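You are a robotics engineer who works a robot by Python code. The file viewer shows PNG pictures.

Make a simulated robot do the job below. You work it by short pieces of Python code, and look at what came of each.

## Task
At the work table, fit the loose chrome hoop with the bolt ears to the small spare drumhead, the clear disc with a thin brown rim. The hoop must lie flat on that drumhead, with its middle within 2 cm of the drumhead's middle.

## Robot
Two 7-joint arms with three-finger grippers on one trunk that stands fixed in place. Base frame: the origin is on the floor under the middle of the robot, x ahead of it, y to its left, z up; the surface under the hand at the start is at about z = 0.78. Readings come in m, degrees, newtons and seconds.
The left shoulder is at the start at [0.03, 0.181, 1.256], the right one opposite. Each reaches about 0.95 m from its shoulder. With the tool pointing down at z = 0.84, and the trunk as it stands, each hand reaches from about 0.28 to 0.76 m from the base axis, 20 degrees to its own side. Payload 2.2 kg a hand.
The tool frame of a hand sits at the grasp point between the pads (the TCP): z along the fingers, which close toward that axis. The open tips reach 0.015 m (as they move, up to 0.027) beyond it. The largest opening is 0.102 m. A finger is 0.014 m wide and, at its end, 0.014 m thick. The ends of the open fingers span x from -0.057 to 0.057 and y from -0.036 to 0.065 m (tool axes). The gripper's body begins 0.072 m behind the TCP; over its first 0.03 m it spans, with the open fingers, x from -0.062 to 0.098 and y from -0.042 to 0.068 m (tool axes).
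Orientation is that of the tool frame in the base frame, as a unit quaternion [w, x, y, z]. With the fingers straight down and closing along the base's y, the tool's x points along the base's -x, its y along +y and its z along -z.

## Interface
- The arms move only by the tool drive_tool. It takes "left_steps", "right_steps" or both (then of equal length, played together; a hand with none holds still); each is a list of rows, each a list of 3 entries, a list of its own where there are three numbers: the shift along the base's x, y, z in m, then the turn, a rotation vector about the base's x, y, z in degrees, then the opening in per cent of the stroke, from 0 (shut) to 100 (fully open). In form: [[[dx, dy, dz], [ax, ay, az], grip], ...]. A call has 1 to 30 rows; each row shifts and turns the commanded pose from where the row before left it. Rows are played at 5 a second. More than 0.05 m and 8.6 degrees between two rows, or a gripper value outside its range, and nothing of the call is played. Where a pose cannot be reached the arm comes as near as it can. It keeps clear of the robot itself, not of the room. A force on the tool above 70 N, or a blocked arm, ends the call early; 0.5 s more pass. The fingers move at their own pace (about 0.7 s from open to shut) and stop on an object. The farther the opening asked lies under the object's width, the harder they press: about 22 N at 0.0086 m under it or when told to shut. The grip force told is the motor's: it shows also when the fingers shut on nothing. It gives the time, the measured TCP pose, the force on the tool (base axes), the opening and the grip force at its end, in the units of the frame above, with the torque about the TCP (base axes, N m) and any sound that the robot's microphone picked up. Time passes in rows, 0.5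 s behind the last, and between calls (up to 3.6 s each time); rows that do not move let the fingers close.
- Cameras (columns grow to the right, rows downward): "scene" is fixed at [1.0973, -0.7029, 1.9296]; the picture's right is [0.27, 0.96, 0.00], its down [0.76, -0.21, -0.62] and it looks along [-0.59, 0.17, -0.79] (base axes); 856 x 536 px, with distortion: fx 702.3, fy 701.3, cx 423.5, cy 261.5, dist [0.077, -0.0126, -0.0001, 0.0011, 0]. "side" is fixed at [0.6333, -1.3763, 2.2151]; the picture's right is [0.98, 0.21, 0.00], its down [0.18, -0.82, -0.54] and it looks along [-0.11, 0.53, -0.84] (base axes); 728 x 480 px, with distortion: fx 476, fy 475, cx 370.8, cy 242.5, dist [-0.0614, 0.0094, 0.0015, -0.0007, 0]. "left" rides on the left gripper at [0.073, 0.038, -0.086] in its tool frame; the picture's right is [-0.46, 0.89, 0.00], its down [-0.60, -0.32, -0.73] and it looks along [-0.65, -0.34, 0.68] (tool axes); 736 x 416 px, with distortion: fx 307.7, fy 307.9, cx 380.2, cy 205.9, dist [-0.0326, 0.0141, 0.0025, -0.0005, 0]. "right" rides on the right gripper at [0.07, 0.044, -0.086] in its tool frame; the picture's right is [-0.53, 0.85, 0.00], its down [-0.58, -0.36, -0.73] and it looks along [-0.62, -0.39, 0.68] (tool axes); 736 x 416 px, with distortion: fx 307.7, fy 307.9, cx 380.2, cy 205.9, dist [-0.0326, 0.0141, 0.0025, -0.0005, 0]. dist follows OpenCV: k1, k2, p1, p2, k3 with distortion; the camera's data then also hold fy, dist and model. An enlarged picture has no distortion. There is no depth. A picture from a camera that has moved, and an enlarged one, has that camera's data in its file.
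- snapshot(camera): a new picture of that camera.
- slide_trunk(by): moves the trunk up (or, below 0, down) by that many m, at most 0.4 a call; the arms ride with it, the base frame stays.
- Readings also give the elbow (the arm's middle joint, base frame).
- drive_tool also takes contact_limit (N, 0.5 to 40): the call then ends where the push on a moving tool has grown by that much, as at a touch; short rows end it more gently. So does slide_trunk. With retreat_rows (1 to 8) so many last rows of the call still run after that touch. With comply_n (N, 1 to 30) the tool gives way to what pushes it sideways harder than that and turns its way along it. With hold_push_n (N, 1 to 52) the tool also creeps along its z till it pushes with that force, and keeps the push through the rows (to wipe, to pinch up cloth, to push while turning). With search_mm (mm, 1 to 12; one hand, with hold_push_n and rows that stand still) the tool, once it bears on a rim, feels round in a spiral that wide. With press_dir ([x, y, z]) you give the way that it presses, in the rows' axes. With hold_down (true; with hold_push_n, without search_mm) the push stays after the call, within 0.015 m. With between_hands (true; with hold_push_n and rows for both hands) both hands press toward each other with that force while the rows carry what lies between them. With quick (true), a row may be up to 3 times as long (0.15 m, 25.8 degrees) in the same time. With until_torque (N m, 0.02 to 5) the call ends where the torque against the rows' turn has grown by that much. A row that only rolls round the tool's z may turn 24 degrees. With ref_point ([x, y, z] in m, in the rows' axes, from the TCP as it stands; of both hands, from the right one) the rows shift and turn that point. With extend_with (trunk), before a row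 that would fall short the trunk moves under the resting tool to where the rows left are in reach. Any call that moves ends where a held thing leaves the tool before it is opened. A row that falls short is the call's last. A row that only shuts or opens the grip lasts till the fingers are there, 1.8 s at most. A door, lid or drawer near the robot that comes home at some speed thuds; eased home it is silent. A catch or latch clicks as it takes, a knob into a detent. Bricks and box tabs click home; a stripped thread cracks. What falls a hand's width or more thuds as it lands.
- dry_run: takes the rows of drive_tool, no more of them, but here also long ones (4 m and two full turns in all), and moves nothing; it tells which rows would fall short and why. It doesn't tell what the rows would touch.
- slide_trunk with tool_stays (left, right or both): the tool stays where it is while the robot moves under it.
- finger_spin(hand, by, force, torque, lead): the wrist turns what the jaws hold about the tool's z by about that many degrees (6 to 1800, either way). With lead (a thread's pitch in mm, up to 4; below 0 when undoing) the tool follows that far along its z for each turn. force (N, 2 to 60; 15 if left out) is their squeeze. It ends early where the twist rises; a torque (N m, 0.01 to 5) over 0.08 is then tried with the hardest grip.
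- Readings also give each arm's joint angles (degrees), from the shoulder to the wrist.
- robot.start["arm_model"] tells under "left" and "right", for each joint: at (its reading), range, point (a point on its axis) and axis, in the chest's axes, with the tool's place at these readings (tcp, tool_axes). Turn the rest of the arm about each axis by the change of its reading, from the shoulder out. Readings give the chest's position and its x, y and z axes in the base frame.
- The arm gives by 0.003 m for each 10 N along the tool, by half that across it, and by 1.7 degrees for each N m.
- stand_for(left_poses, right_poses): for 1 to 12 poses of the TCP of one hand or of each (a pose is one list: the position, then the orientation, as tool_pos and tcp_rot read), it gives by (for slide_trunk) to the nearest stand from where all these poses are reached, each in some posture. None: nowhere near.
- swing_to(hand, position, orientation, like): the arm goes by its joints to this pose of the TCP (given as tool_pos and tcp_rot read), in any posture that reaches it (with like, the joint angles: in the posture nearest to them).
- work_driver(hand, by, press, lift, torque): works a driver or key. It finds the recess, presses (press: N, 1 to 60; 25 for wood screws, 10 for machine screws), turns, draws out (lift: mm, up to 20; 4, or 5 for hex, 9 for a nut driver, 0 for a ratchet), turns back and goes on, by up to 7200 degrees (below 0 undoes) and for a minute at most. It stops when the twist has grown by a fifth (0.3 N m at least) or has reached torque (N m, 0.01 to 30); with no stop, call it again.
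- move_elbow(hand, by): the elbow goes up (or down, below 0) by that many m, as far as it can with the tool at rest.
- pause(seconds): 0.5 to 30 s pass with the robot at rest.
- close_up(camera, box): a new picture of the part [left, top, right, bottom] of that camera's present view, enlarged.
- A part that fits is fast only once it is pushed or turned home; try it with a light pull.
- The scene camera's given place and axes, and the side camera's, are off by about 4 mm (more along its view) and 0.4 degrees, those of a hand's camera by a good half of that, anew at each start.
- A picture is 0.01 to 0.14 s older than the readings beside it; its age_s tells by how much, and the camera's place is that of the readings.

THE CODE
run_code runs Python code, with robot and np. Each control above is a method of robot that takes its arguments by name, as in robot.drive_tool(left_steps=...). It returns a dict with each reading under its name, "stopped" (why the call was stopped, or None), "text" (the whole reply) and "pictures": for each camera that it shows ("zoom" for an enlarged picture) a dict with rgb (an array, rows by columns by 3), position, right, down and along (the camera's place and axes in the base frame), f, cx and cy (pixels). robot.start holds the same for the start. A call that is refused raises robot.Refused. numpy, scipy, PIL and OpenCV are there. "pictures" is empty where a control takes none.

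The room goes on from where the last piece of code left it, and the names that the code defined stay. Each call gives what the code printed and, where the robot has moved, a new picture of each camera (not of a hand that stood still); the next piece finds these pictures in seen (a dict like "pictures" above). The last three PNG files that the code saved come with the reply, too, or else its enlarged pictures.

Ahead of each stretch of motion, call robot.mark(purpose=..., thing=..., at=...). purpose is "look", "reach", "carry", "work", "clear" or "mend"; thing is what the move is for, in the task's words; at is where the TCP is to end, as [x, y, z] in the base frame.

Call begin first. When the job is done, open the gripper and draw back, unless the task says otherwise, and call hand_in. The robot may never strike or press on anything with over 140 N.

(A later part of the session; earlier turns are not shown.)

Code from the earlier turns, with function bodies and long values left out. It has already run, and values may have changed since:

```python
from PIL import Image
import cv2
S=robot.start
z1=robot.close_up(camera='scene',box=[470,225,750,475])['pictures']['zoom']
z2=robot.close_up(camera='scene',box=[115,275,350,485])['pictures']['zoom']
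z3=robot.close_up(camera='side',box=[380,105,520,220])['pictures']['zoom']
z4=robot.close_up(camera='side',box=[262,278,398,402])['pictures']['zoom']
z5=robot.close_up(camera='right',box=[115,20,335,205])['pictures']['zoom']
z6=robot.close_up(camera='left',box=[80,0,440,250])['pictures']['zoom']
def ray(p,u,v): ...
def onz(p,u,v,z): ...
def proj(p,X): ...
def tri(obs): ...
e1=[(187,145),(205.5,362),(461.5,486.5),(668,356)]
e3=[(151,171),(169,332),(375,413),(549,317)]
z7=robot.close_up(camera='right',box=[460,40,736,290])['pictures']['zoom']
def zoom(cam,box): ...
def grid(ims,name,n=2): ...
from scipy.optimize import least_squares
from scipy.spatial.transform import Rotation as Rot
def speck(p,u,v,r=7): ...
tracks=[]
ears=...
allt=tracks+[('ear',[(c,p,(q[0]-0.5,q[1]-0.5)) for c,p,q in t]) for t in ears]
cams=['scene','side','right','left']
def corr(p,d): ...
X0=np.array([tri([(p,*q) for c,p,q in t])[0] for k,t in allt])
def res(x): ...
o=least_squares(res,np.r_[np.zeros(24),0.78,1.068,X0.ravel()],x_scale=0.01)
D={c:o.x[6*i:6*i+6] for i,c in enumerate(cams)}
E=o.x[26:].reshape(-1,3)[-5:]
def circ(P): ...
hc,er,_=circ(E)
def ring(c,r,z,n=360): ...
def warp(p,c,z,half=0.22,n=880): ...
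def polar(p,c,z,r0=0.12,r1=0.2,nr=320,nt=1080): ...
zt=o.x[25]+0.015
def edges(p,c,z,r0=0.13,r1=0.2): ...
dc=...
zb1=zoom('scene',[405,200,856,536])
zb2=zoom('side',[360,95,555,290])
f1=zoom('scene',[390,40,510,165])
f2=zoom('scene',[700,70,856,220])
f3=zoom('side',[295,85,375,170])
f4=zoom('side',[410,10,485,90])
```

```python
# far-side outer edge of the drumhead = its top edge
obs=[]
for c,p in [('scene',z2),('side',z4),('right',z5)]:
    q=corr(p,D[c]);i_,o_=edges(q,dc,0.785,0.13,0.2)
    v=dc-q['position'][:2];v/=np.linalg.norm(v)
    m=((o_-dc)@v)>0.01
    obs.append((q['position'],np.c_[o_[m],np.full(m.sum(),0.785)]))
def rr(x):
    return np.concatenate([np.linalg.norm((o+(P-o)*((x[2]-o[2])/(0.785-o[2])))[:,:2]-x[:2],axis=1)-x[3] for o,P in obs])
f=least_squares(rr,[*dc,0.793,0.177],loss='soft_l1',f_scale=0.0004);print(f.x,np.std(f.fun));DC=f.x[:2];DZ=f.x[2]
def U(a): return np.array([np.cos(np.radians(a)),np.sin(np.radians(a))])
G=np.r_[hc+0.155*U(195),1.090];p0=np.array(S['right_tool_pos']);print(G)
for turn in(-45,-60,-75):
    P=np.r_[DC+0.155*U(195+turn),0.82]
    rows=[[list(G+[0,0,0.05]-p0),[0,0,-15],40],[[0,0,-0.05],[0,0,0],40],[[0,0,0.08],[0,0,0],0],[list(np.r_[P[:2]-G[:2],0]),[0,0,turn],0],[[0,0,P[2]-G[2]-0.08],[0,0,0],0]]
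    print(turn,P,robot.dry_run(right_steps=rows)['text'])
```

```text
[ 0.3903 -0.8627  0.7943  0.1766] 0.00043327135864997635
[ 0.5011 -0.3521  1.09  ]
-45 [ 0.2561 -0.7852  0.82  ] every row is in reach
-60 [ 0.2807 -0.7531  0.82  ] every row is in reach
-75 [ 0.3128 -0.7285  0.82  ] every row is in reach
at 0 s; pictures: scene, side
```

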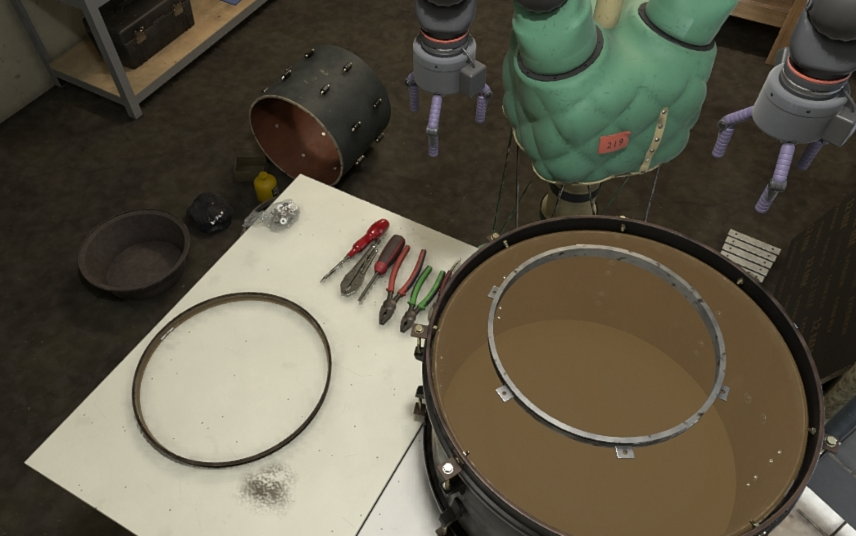

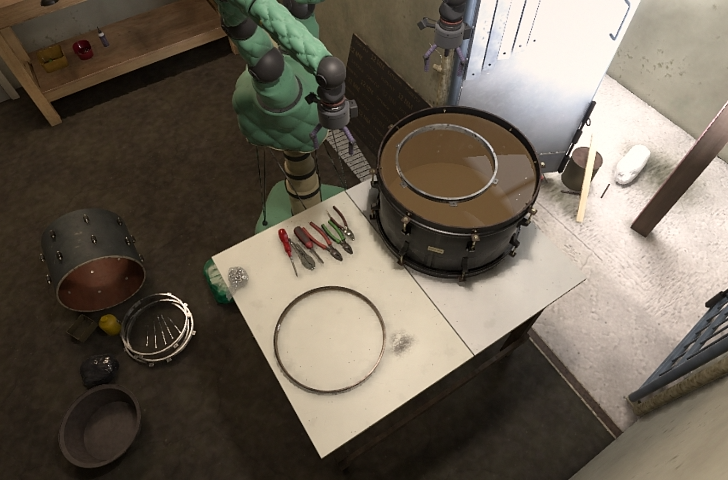

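```python
from math import comb
def bez(pts,n,rot=(0,0,0),g0=0,g1=None):
    pts=np.array(pts,float);k=len(pts)-1;t=np.linspace(0,1,n+1);s=t*t*(3-2*t)
    C=sum(comb(k,i)*((1-s)**(k-i)*s**i)[:,None]*pts[i] for i in range(k+1))
    g1=g0 if g1 is None else g1
    return [[(C[i+1]-C[i]).tolist(),(np.array(rot)*(s[i+1]-s[i])).tolist(),float(g0+(g1-g0)*min(1,1.4*t[i+1]))] for i in range(n)]
H=G+[0,0,0.04]
robot.mark(purpose='reach',thing='chrome hoop',at=G.tolist())
r=robot.drive_tool(right_steps=bez([p0,[H[0],H[1],1.225],H],11,(0,0,-15),100,38))
print(r['text'])
```

```text
time_s: 3.5
left_tool_pos: [0.5927, -0.1162, 1.2932]
left_tcp_rot: [-0.001, 0.001, 1.0, 0.001]
left_contact_force: [-0.5, 0.3, -0.5]
left_torque: [-0.02, 0.0, 0.0]
left_opening: 0.0999
left_grip_force: 0.2
left_joint angles: [-33.6, 56.1, -5.5, 52.4, -16.7, 88.4, 35.7]
left_elbow: [0.2989, 0.0804, 1.4956]
right_tool_pos: [0.5015, -0.3505, 1.1318]
right_tcp_rot: [-0.001, 0.131, 0.991, 0.0]
right_contact_force: [-0.4, -0.1, 0.9]
right_torque: [-0.01, 0.01, 0.0]
right_opening: 0.0362
right_grip_force: 0.0
right_joint angles: [14.5, 12.1, 20.9, 90.6, -24.4, 53.7, 14.7]
right_elbow: [0.1969, -0.3323, 1.5429]
right joints allow a turn about the tool's z of: [160.0, -180.0]
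trunk travel left (down, up): [-0.34, 0.2]
chest position: [0.0031, -0.0023, 1.2543]
chest axes: [[1.0, 0.0, -0.0033], [0.0, 1.0, 0.0016], [0.0033, -0.0016, 1.0]]
at 3 s; pictures: scene, right, side
```

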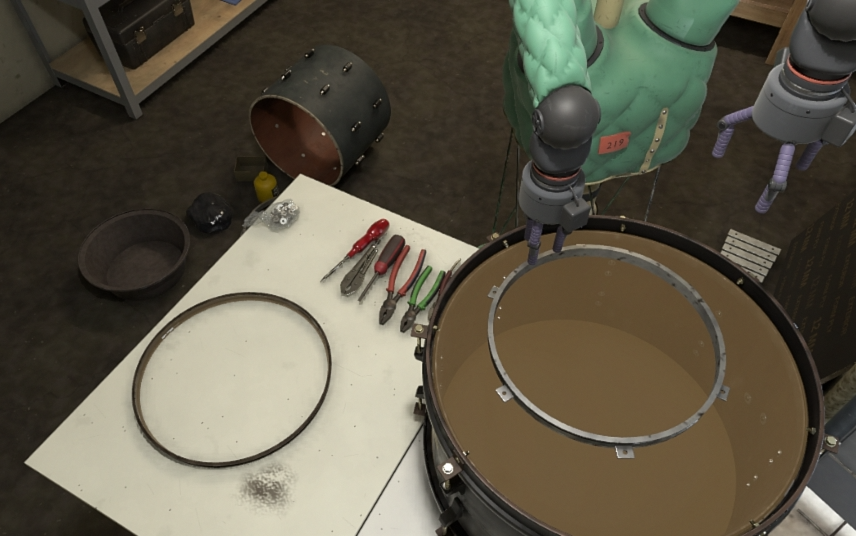

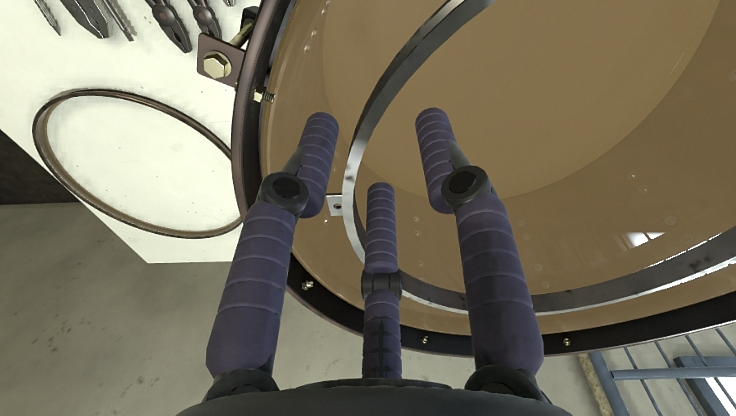

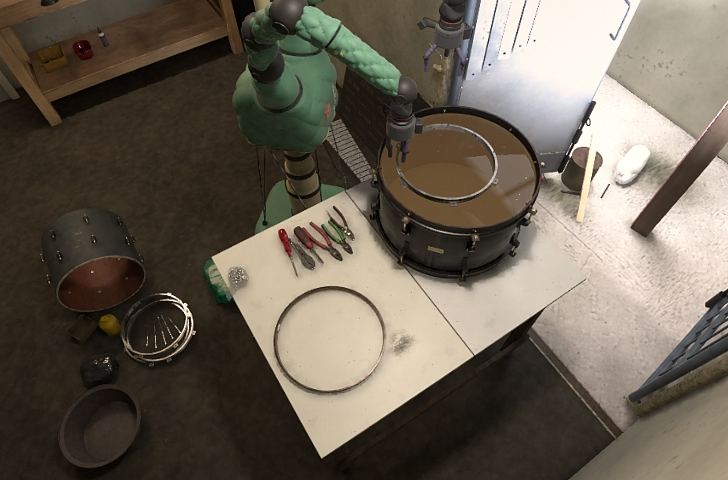

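```python
def overlay(p,curves,name,sc=2):
    im=cv2.resize(p['rgb'],None,fx=sc,fy=sc,interpolation=cv2.INTER_CUBIC)
    for X,col in curves:
        X=X[(X-p['position'])@p['along']>0.03]
        for u,v in proj(p,X):
            if abs(u)<3000 and abs(v)<3000: cv2.circle(im,(int((u+.5)*sc),int((v+.5)*sc)),1,col,-1)
    Image.fromarray(im).save(name)
h1=zoom('right',[250,0,560,270]);T=np.array(r['right_tool_pos'])
cur=[(ring(hc,0.155,1.081),(255,0,0)),(ring(hc,0.1625,1.081),(255,0,0)),(ring(hc,0.155,1.061),(0,255,0)),(E,(0,255,255))]
cur+=[(ring(T[:2]+0.0255*U(a),0.007,T[2]-0.027,24),(255,255,0)) for a in(195,75,-45)]
overlay(h1,cur,'o1.png');overlay(seen['right'],cur+[(ring(DC,0.1766,DZ),(255,0,0))],'o2.png')
h2=zoom('side',[375,125,440,185]);overlay(corr(h2,D['side']),cur,'o3.png')
```

```text
at 3 s; pictures: o1.png, o2.png, o3.png
```

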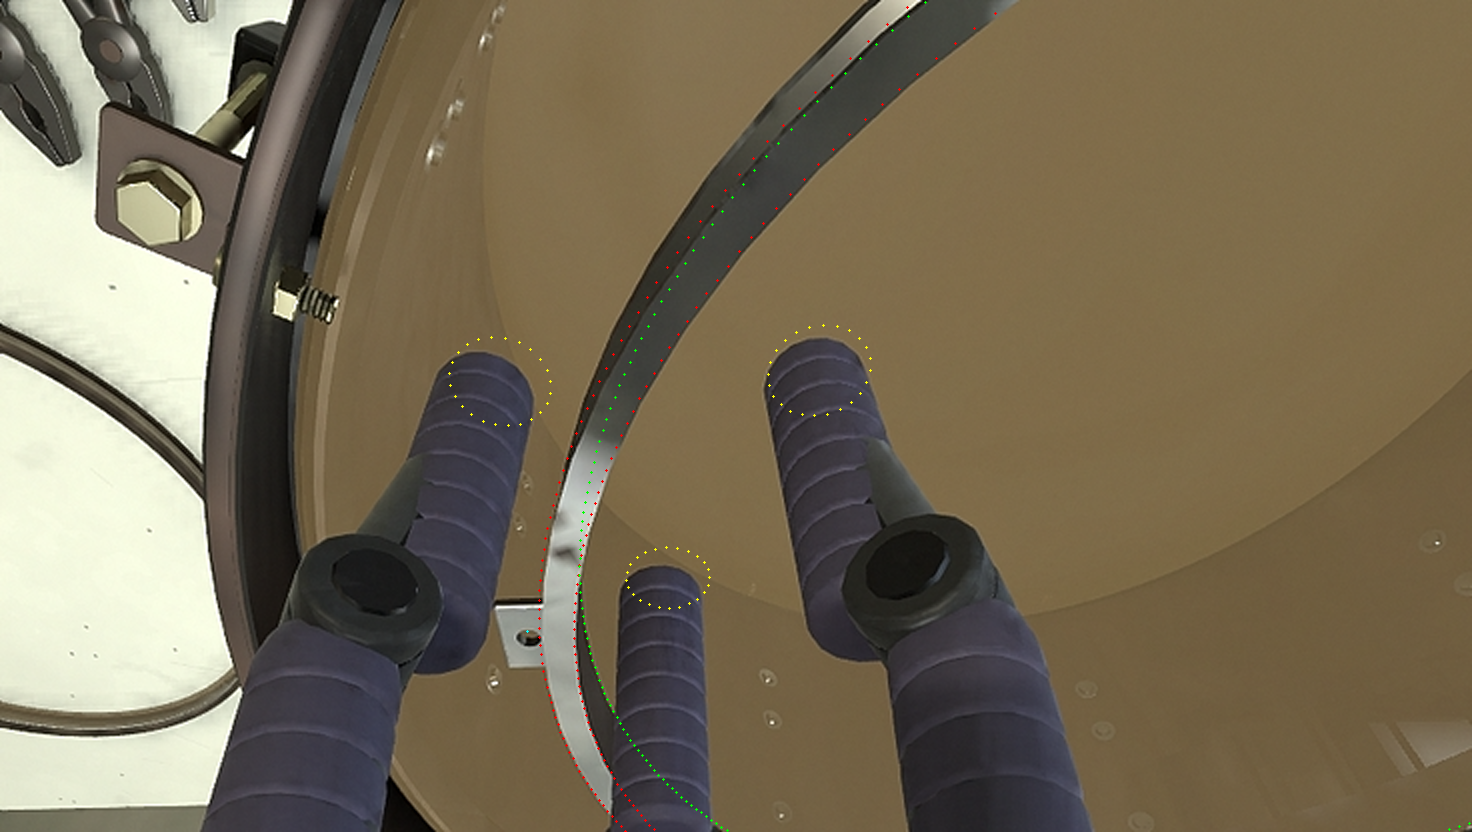

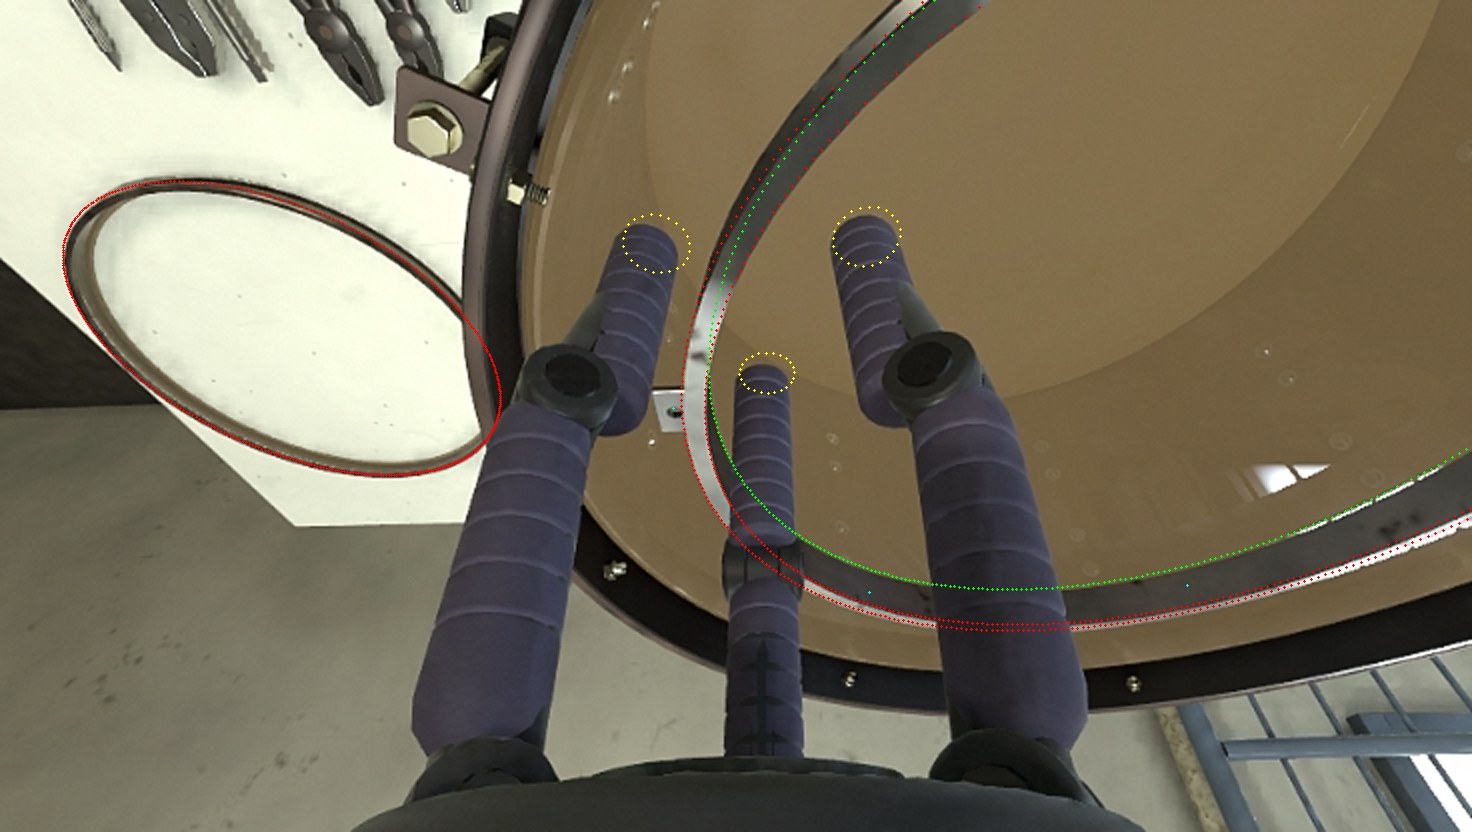

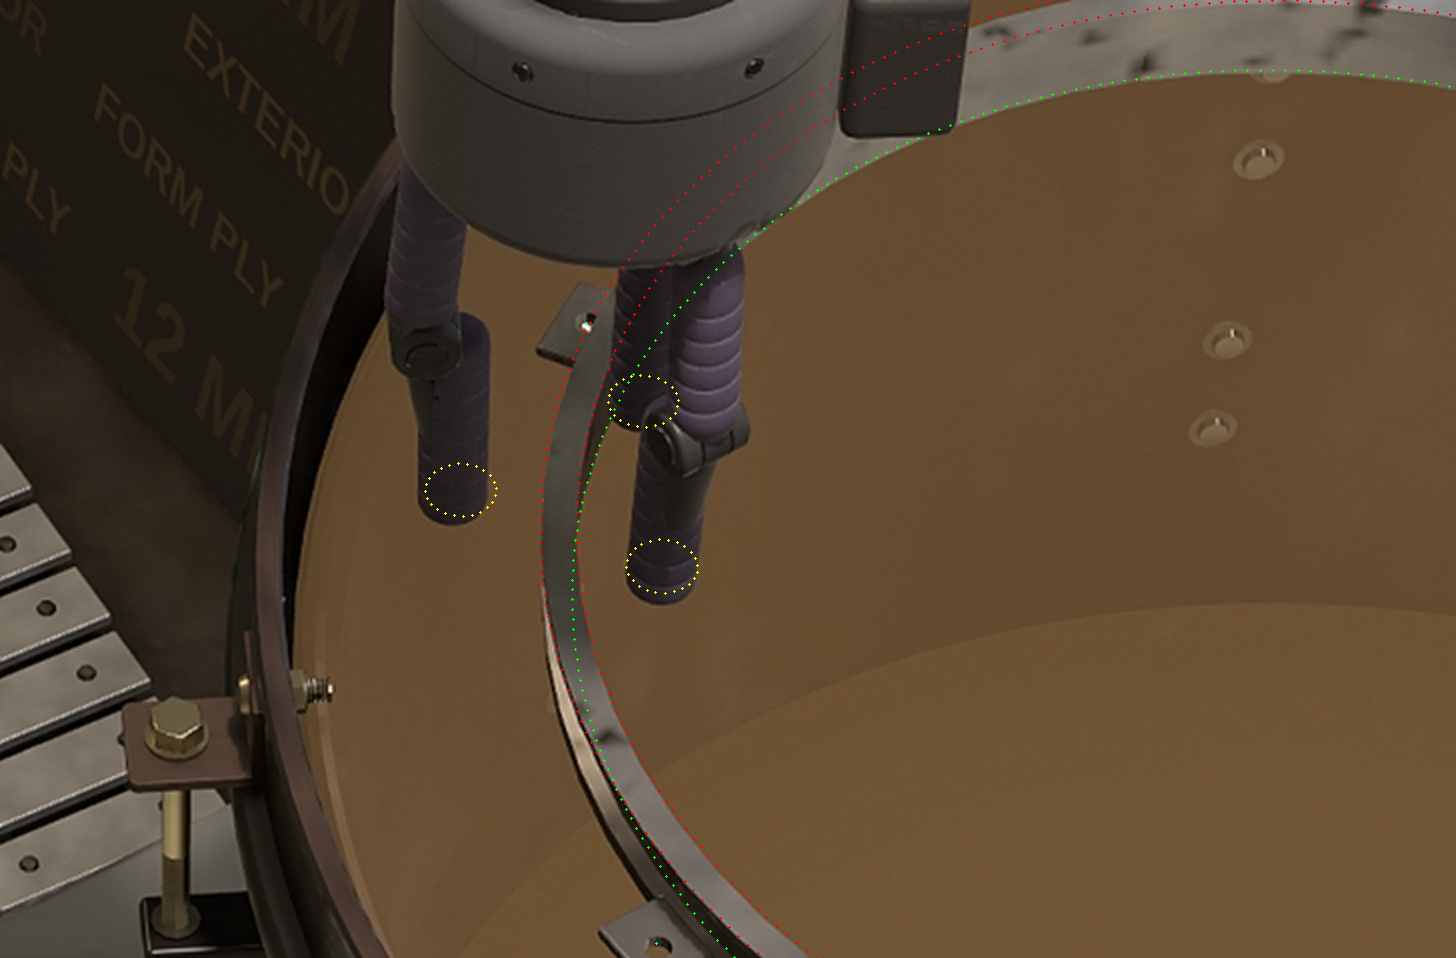

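```python
robot.mark(purpose='reach',thing='chrome hoop',at=G.tolist())
r=robot.drive_tool(right_steps=[[[0.0002,-0.0003,-0.0135],[0,0,0],38]]*3,contact_limit=6)
print(r['stopped'],r['right_tool_pos'],r['right_contact_force'])
if not r['stopped']:
    r=robot.drive_tool(right_steps=[[[0,0,0],[0,0,0],0]])
print(r['text'])
```

```text
None [0.5004, -0.3534, 1.0923] [0.0, 0.2, -0.1]
time_s: 6.5
left_tool_pos: [0.5928, -0.1164, 1.2931]
left_tcp_rot: [-0.001, 0.001, 1.0, 0.001]
left_contact_force: [-0.3, -0.5, 0.2]
left_mean force: [-0.07, 0.16, -0.1]
left_torque: [-0.03, 0.0, 0.0]
left_opening: 0.0999
left_grip_force: 0.1
left_joint angles: [-33.6, 56.1, -5.5, 52.5, -16.7, 88.4, 35.7]
left_elbow: [0.2989, 0.0804, 1.4956]
right_tool_pos: [0.5009, -0.3536, 1.0922]
right_tcp_rot: [-0.003, 0.133, 0.991, 0.001]
right_contact_force: [-0.7, -1.0, -0.1]
right_mean force: [-0.24, -0.25, 0.09]
right_torque: [-0.03, 0.02, -0.2]
right_opening: 0.0086
right_grip_force: 22.1
right_joint angles: [16.2, 14.8, 23.0, 90.3, -25.9, 49.1, 15.9]
right_elbow: [0.2168, -0.3361, 1.5233]
right joints allow a turn about the tool's z of: [160.0, -190.0]
trunk travel left (down, up): [-0.34, 0.2]
chest position: [0.0032, -0.0026, 1.2543]
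chest axes: [[1.0, 0.0, -0.0034], [0.0001, 1.0, 0.0018], [0.0034, -0.0018, 1.0]]
at 7 s; pictures: scene, right, side
```

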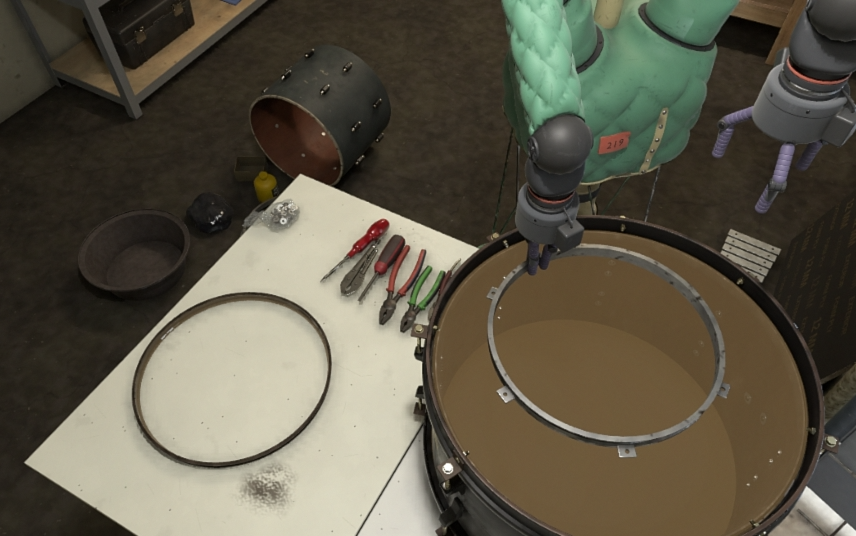

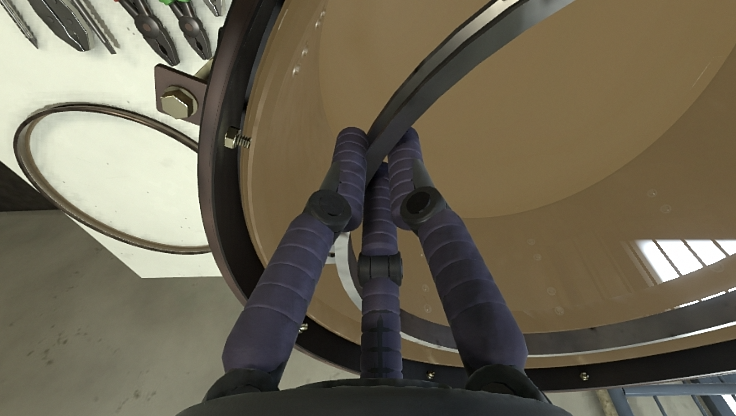

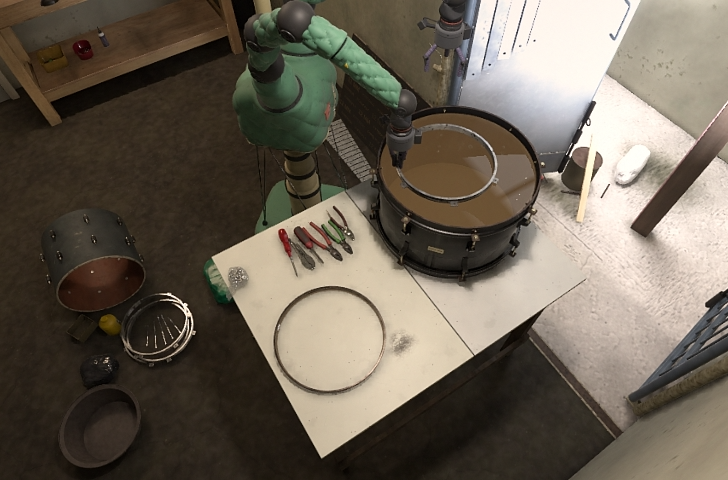

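```python
Tg=np.array(r['right_tool_pos'])
PL=np.r_[DC+0.155*U(135),0.822]
robot.mark(purpose='carry',thing='chrome hoop',at=PL.tolist())
r=robot.drive_tool(right_steps=[[[0,0,d],[0,0,0],0] for d in(0.003,0.006,0.008,0.008,0.005)])
def show(r):
    print(r['stopped']);print('\n'.join(l for l in r['text'].split('\n') if not l.startswith(('left','chest'))))
show(r)
```

```text
None
time_s: 8.1
right_tool_pos: [0.5011, -0.3545, 1.1203]
right_tcp_rot: [-0.003, 0.13, 0.991, -0.001]
right_contact_force: [0.1, 0.5, -3.8]
right_torque: [-0.23, 0.58, 0.02]
right_opening: 0.0095
right_grip_force: 22.1
right_joint angles: [15.1, 12.8, 21.5, 90.4, -24.9, 52.6, 14.8]
right_elbow: [0.2017, -0.3348, 1.5342]
right joints allow a turn about the tool's z of: [160.0, -180.0]
trunk travel left (down, up): [-0.34, 0.2]
at 8 s; pictures: scene, right, side
```

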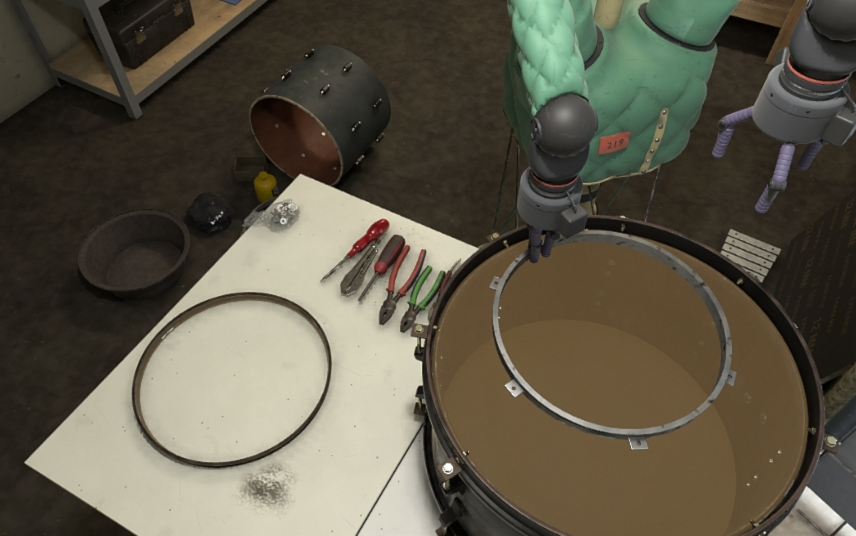

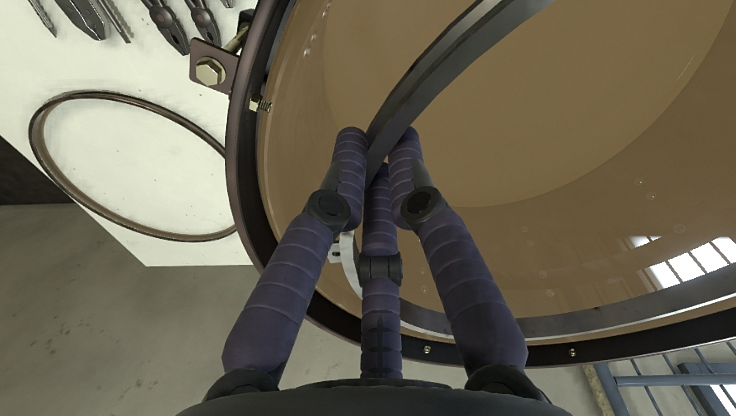

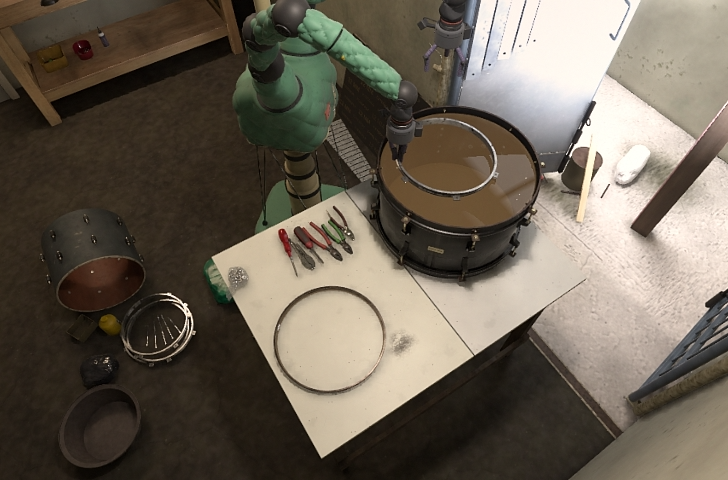

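```python
b1=zoom('scene',[470,215,750,465]);b2=zoom('side',[380,100,520,215])
Image.fromarray(b1['rgb']).save('b1.png');Image.fromarray(b2['rgb']).save('b2.png')
```

```text
at 8 s; pictures: b1.png, b2.png
```

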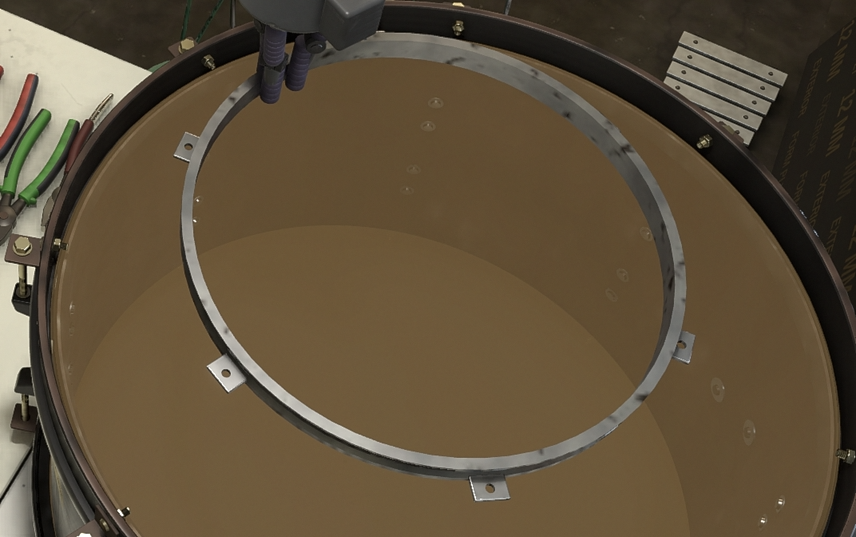

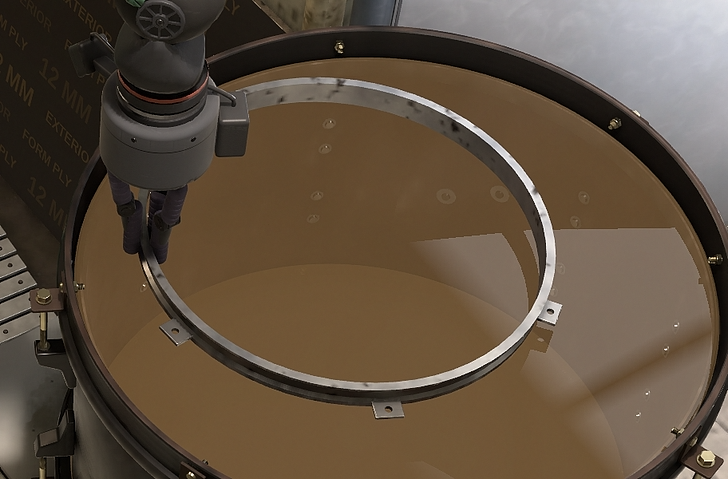

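```python
def fithoop(obs,c0,yaw0):
    def f(x):
        R=Rot.from_rotvec([x[3],x[4],0])*Rot.from_rotvec([0,0,x[5]])
        return np.concatenate([proj(corr(p,D[c]),x[:3]+R.apply(np.r_[er*U(a),0]))[0]-(np.array(q)-0.5) for c,p,a,q in obs])
    o=least_squares(f,np.r_[c0,0,0,np.radians(yaw0)])
    print('centre (ear level)',o.x[:3],'tilt x,y / yaw',np.degrees(o.x[3:]),'rms',np.std(o.fun));return o.x
x=fithoop([('scene',b1,-135,(189,147)),('scene',b1,-75,(226,373)),('scene',b1,-15,(490,488.5)),('scene',b1,45,(682,345.5)),
 ('side',b2,-135,(175.5,330)),('side',b2,-75,(388.5,409)),('side',b2,-15,(550,311.5))],[*hc,1.09],0)
T=np.array(r['right_tool_pos']);off=x[:3]-T;print(off)
```

```text
centre (ear level) [ 0.6459 -0.3062  1.0867] tilt x,y / yaw [-0.709   3.3898  3.8149] rms 0.2967620428055787
[ 0.1448  0.0483 -0.0336]
at 8 s; pictures: none, as the robot has not moved
```

```python
lev=-np.array([x[3],x[4],0])*0.9
Rf=lambda s: Rot.from_rotvec([0,0,np.radians(-60)*s])*Rot.from_rotvec(lev*min(1,2*s))
end=np.r_[DC,0.791+0.0047+0.035]-Rf(1).apply(off);print(end)
pts=np.array([T,T+[0,0,0.12],[0.45,-0.50,1.21],[0.27,-0.76,1.20],[end[0],end[1],1.22],[end[0],end[1],1.15],end])
k=len(pts)-1;u=np.linspace(0,1,2000)
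C=sum(comb(k,i)*((1-u)**(k-i)*u**i)[:,None]*pts[i] for i in range(k+1))
L=np.r_[0,np.cumsum(np.linalg.norm(np.diff(C,axis=0),axis=1))]
t=np.linspace(0,1,31);s=t*t*(3-2*t)
P=np.stack([np.interp(s*L[-1],L,C[:,i]) for i in range(3)],1)
w=np.clip((t-0.08)/0.62,0,1);w=w*w*(3-2*w);Rs=[Rf(a) for a in w]
Rh=Rot.from_rotvec([x[3],x[4],0]);hp=Rh.apply(ring([0,0],0.18,-0.005,72))+off
cl=[]
for p,R in zip(P,Rs):
    Q=p+R.apply(hp);dr=np.linalg.norm(Q[:,:2]-[0.691,-0.315],axis=1)-0.29;dz=Q[:,2]-1.10
    cl.append(np.min(np.hypot(np.clip(dr,0,None),np.clip(dz,0,None))))
rows=[[(P[i+1]-P[i]).tolist(),np.degrees((Rs[i+1]*Rs[i].inv()).as_rotvec()).tolist(),0] for i in range(30)]
print(np.c_[P,cl,w]);print(max(np.linalg.norm(a[0]) for a in rows),max(np.linalg.norm(a[1]) for a in rows))
d=robot.dry_run(right_steps=rows)['text'];print(d)
if min(cl[6:])>0.045 and 'every row' in d:
    robot.mark(purpose='carry',thing='chrome hoop',at=(end-[0,0,0.035]).tolist())
    r=robot.drive_tool(right_steps=rows);show(r)
```

```text
[ 0.275  -0.7603  0.856 ]
[[ 0.5011 -0.3545  1.1203  0.      0.    ]
 [ 0.5011 -0.3545  1.1229  0.      0.    ]
 [ 0.5009 -0.355   1.1305  0.      0.    ]
 [ 0.5001 -0.357   1.1424  0.      0.0031]
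 [ 0.4978 -0.3629  1.1575  0.0088  0.0209]
 [ 0.4925 -0.3751  1.1728  0.0252  0.0532]
 [ 0.4839 -0.3936  1.1852  0.0392  0.0979]
 [ 0.4727 -0.4166  1.1941  0.0501  0.1532]
 [ 0.4595 -0.4427  1.2001  0.0584  0.2174]
 [ 0.4444 -0.4711  1.204   0.0649  0.2884]
 [ 0.428  -0.5014  1.2063  0.07    0.3644]
 [ 0.4103 -0.5331  1.2073  0.0738  0.4437]
 [ 0.3916 -0.5659  1.2071  0.0757  0.5242]
 [ 0.3722 -0.5994  1.2056  0.0744  0.6042]
 [ 0.3521 -0.6333  1.2026  0.0717  0.6817]
 [ 0.3318 -0.6671  1.1971  0.0672  0.755 ]
 [ 0.3118 -0.7     1.187   0.0798  0.8221]
 [ 0.2939 -0.729   1.1675  0.1062  0.8811]
 [ 0.2827 -0.7473  1.1356  0.1291  0.9303]
 [ 0.278  -0.7552  1.0991  0.1438  0.9678]
 [ 0.2761 -0.7583  1.063   0.1512  0.9916]
 [ 0.2754 -0.7595  1.0285  0.154   1.    ]
 [ 0.2752 -0.76    0.9961  0.1546  1.    ]
 [ 0.2751 -0.7602  0.9661  0.1548  1.    ]
 [ 0.2751 -0.7603  0.939   0.1548  1.    ]
 [ 0.275  -0.7603  0.9152  0.1549  1.    ]
 [ 0.275  -0.7603  0.8948  0.1549  1.    ]
 [ 0.275  -0.7603  0.8784  0.1549  1.    ]
 [ 0.275  -0.7603  0.8662  0.1549  1.    ]
 [ 0.275  -0.7603  0.8586  0.1549  1.    ]
 [ 0.275  -0.7603  0.856   0.1549  1.    ]]
0.03984634154218371 4.844551845362036
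every row is in reach
at 8 s; pictures: scene, side
```

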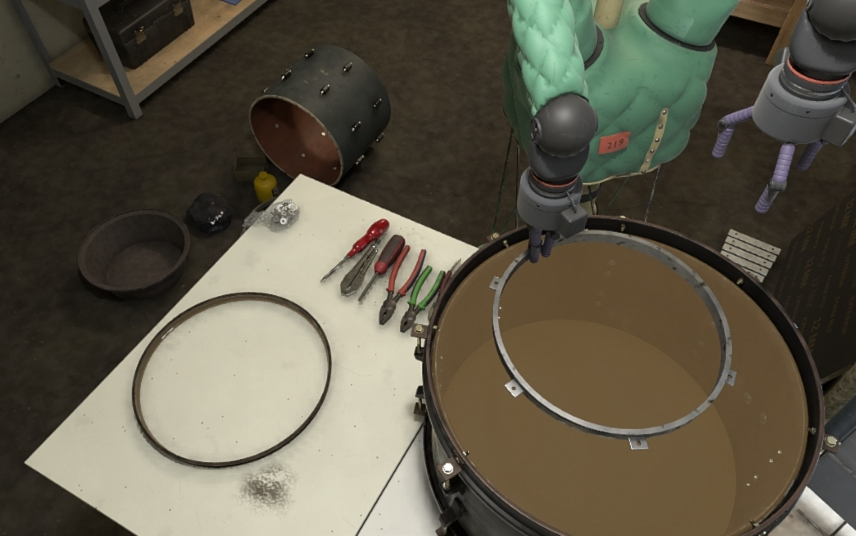

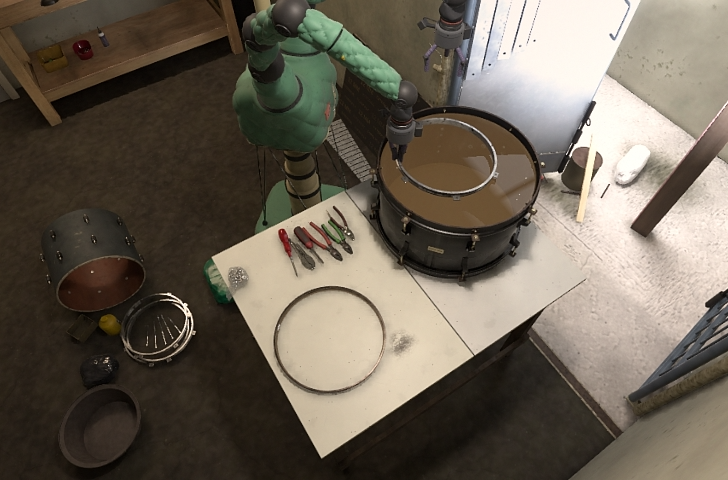

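```python
robot.mark(purpose='carry',thing='chrome hoop',at=(end-[0,0,0.035]).tolist())
r=robot.drive_tool(right_steps=rows);show(r)
b1=zoom('scene',[110,265,350,485]);b2=zoom('side',[262,272,398,402])
Image.fromarray(b1['rgb']).save('b1.png');Image.fromarray(b2['rgb']).save('b2.png')
```

```text
stopped in row 19 (right hand): the held thing left the tool; the commanded pose is now the measured one
time_s: 12.3
right_tool_pos: [0.2817, -0.7449, 1.1268]
right_tcp_rot: [0.026, 0.582, 0.813, -0.004]
right_contact_force: [-0.2, -0.4, -0.2]
right_torque: [-0.02, 0.01, -0.02]
right_opening: 0.0
right_grip_force: 21.4
right_joint angles: [63.6, 20.0, 11.5, 69.7, -9.1, 58.0, 10.8]
right_elbow: [0.1145, -0.4545, 1.4911]
right joints allow a turn about the tool's z of: [160.0, -180.0]
trunk travel left (down, up): [-0.34, 0.2]
heard: thud
stopped in row 19 (right hand): the held thing left the tool; the commanded pose is now the measured one
at 12 s; pictures: scene, right, side, b1.png, b2.png
```

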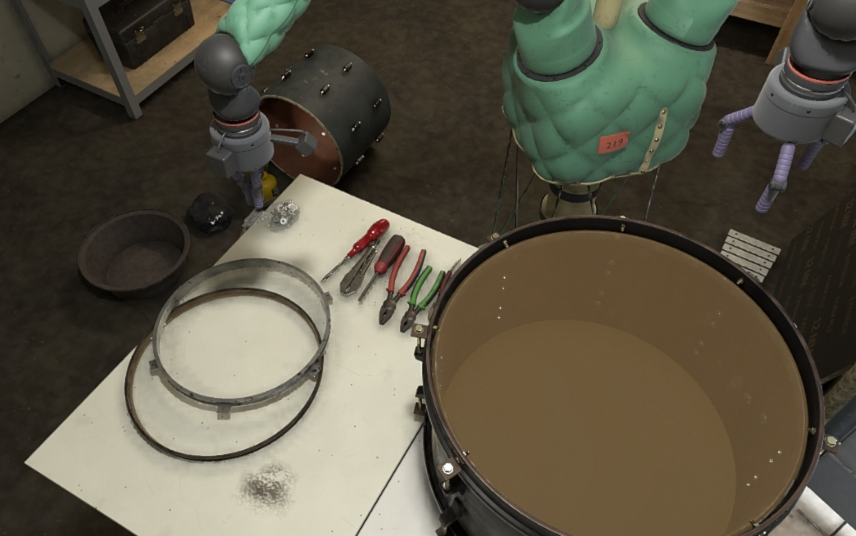

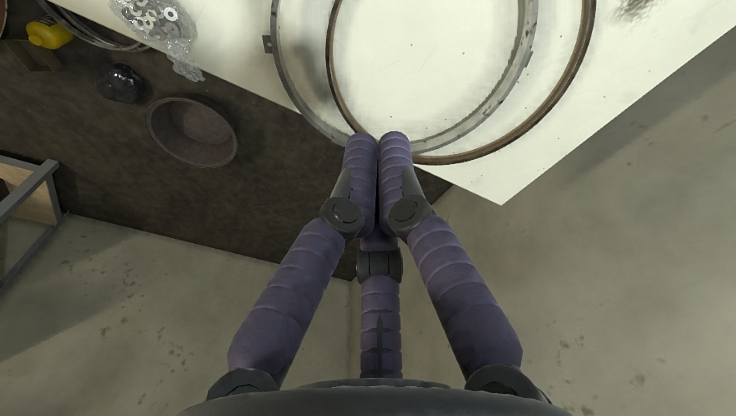

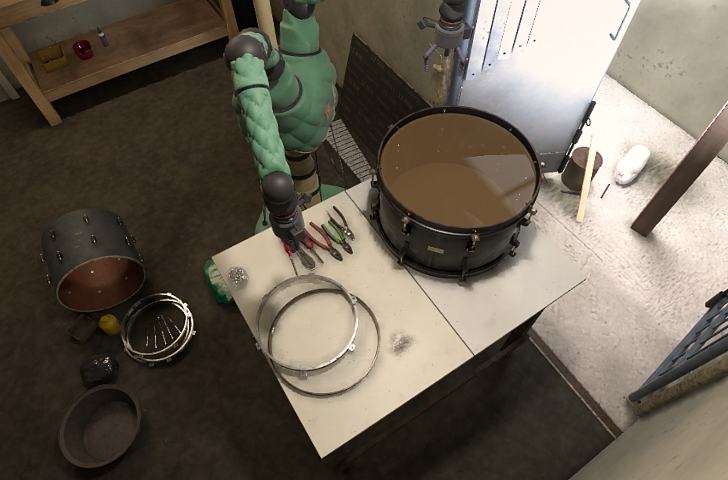

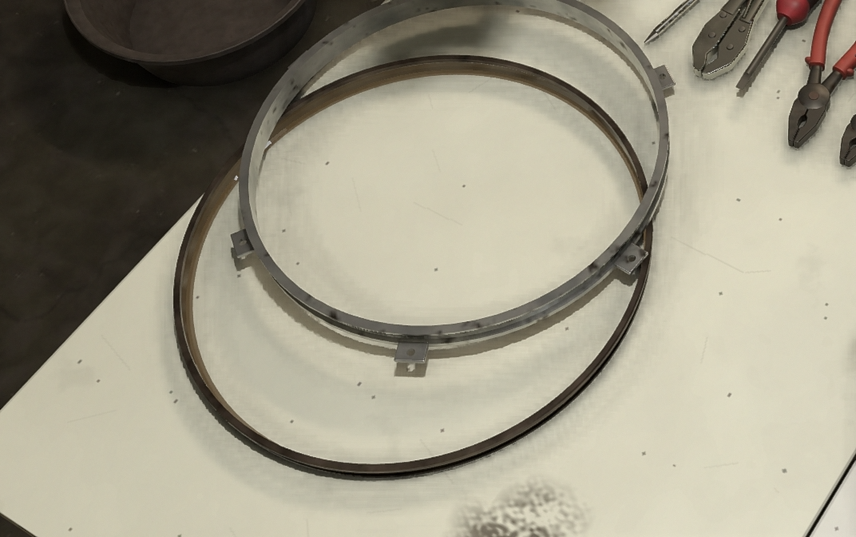

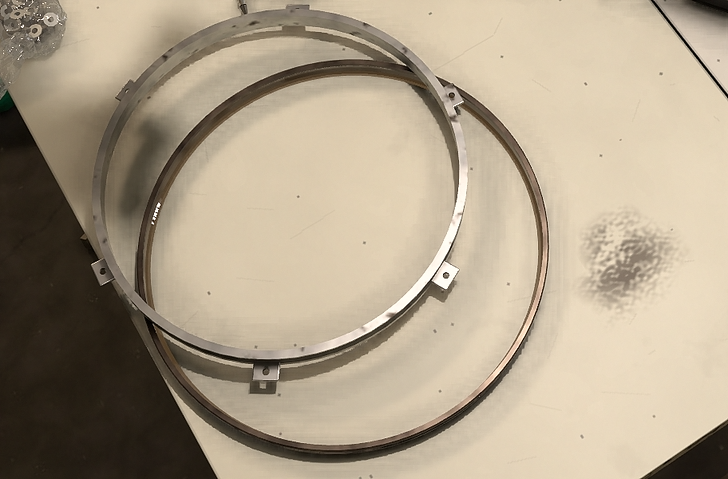

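```python
sn=robot.snapshot(camera='scene');print(sn['text'])
b1=zoom('scene',[105,245,350,475]);b2=zoom('side',[245,265,395,405])
Image.fromarray(b1['rgb']).save('b1.png');Image.fromarray(b2['rgb']).save('b2.png')
grid([cv2.resize(p['rgb'][170:350,220:480],None,fx=3,fy=3,interpolation=cv2.INTER_CUBIC) for p in(S['pictures']['scene'],sn['pictures']['scene'])],'cmp.png')
```

```text
taken
at 13 s; pictures: b1.png, b2.png, cmp.png
```

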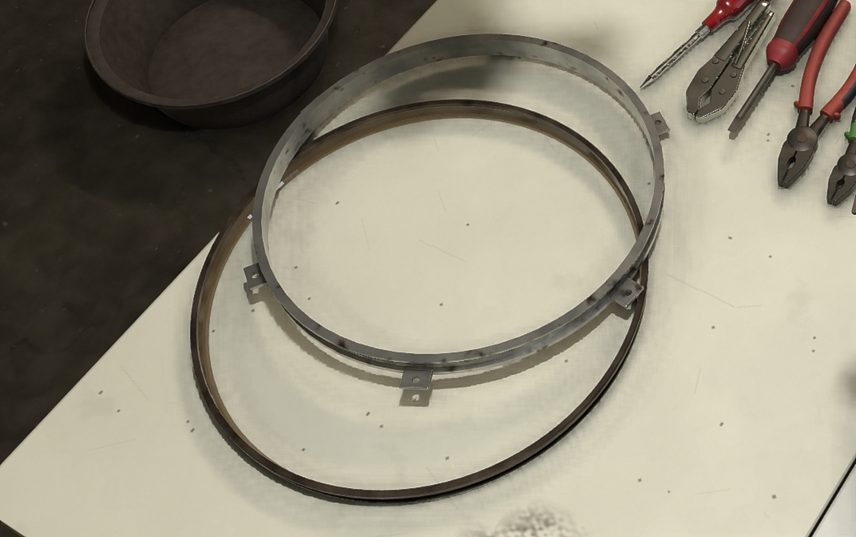

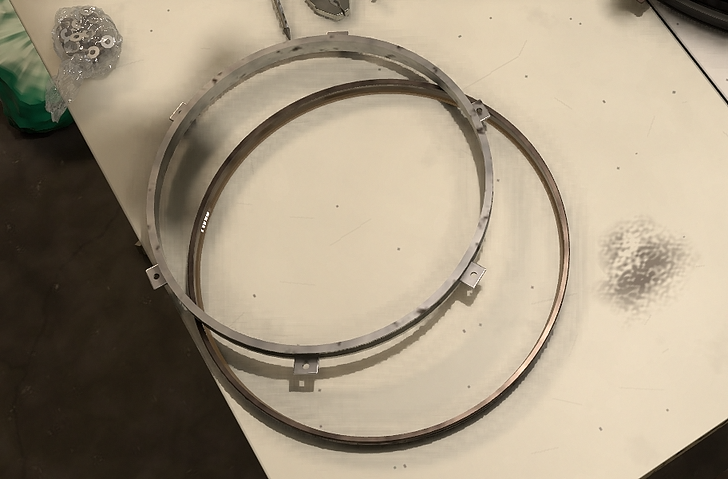

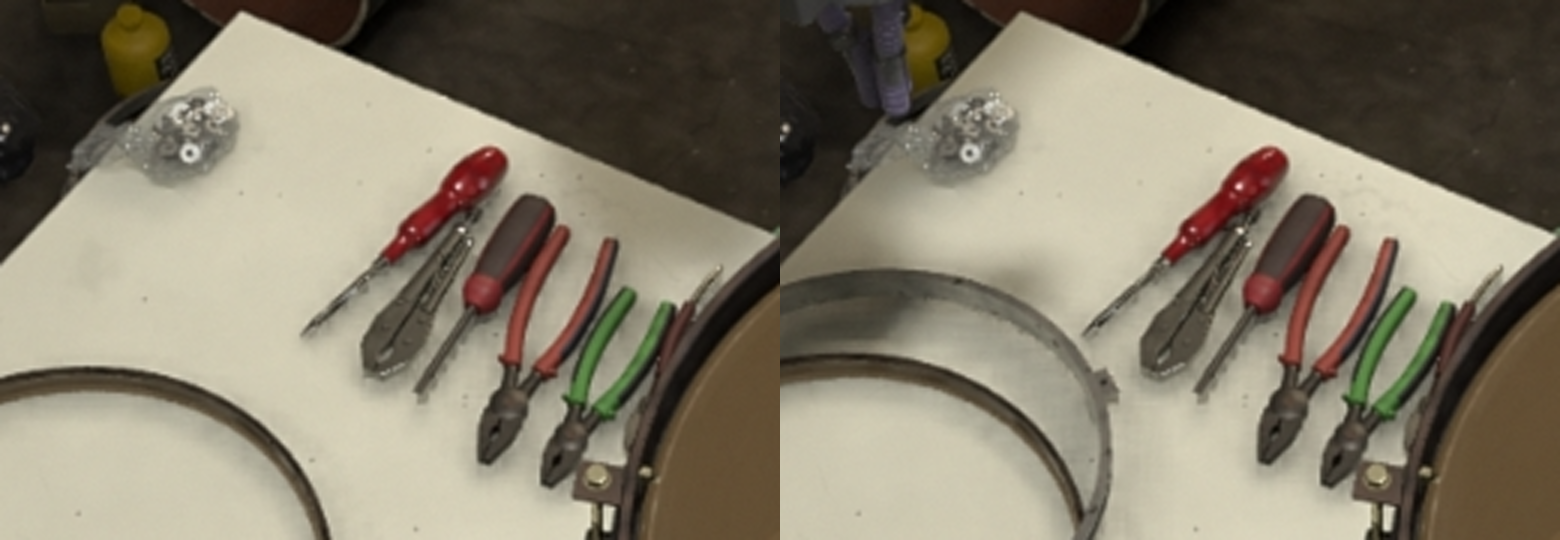

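```python
DC0=DC.copy()
x=fithoop([('scene',b1,-135,(253.5,274.5)),('scene',b1,-75,(416.5,380.5)),('scene',b1,-15,(628,292.5)),('scene',b1,45,(657,125)),
 ('side',b2,-135,(306,366.5)),('side',b2,-75,(473.5,273.5)),('side',b2,-15,(479,111)),('side',b2,165,(157,276.5))],[0.31,-0.83,0.8],45)
def fitdisc(obs,c0,r=0.1766,z=DZ):
    P=np.array([onz(corr(p,D[c]),*q,z) for c,p,q in obs])
    o=least_squares(lambda c:np.linalg.norm(P[:,:2]-c,axis=1)-r,c0);print(o.x,o.fun);return o.x
DC=fitdisc([('scene',b1,(450,99)),('scene',b1,(191,335)),('scene',b1,(560,123)),('side',b2,(570,250)),('side',b2,(385,79)),('side',b2,(187,275))],DC0)
print('drumhead moved',DC-DC0)
def hoopc(x):
    R=Rot.from_rotvec([x[3],x[4],0])
    return [(x[:3]+R.apply(ring([0,0],r_,z_)),c) for r_,z_,c in[(0.155,0.0153,(255,0,0)),(0.1625,0.0153,(255,0,0)),(0.155,-0.0047,(0,255,0))]]
cur=hoopc(x)+[(ring(DC,0.1766,DZ),(0,0,255))]
overlay(corr(b1,D['scene']),cur,'o1.png');overlay(corr(b2,D['side']),cur,'o2.png')
h1=zoom('right',[250,0,610,190]);overlay(h1,cur,'o3.png')
```

```text
centre (ear level) [ 0.3089 -0.8332  0.8002] tilt x,y / yaw [-2.5691 -3.0843 56.8875] rms 0.5810753561703317
[ 0.3757 -0.8746] [ 0.0002 -0.0009 -0.0003  0.0003 -0.0006  0.0005]
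drumhead moved [-0.0147 -0.0119]
at 13 s; pictures: o1.png, o2.png, o3.png
```

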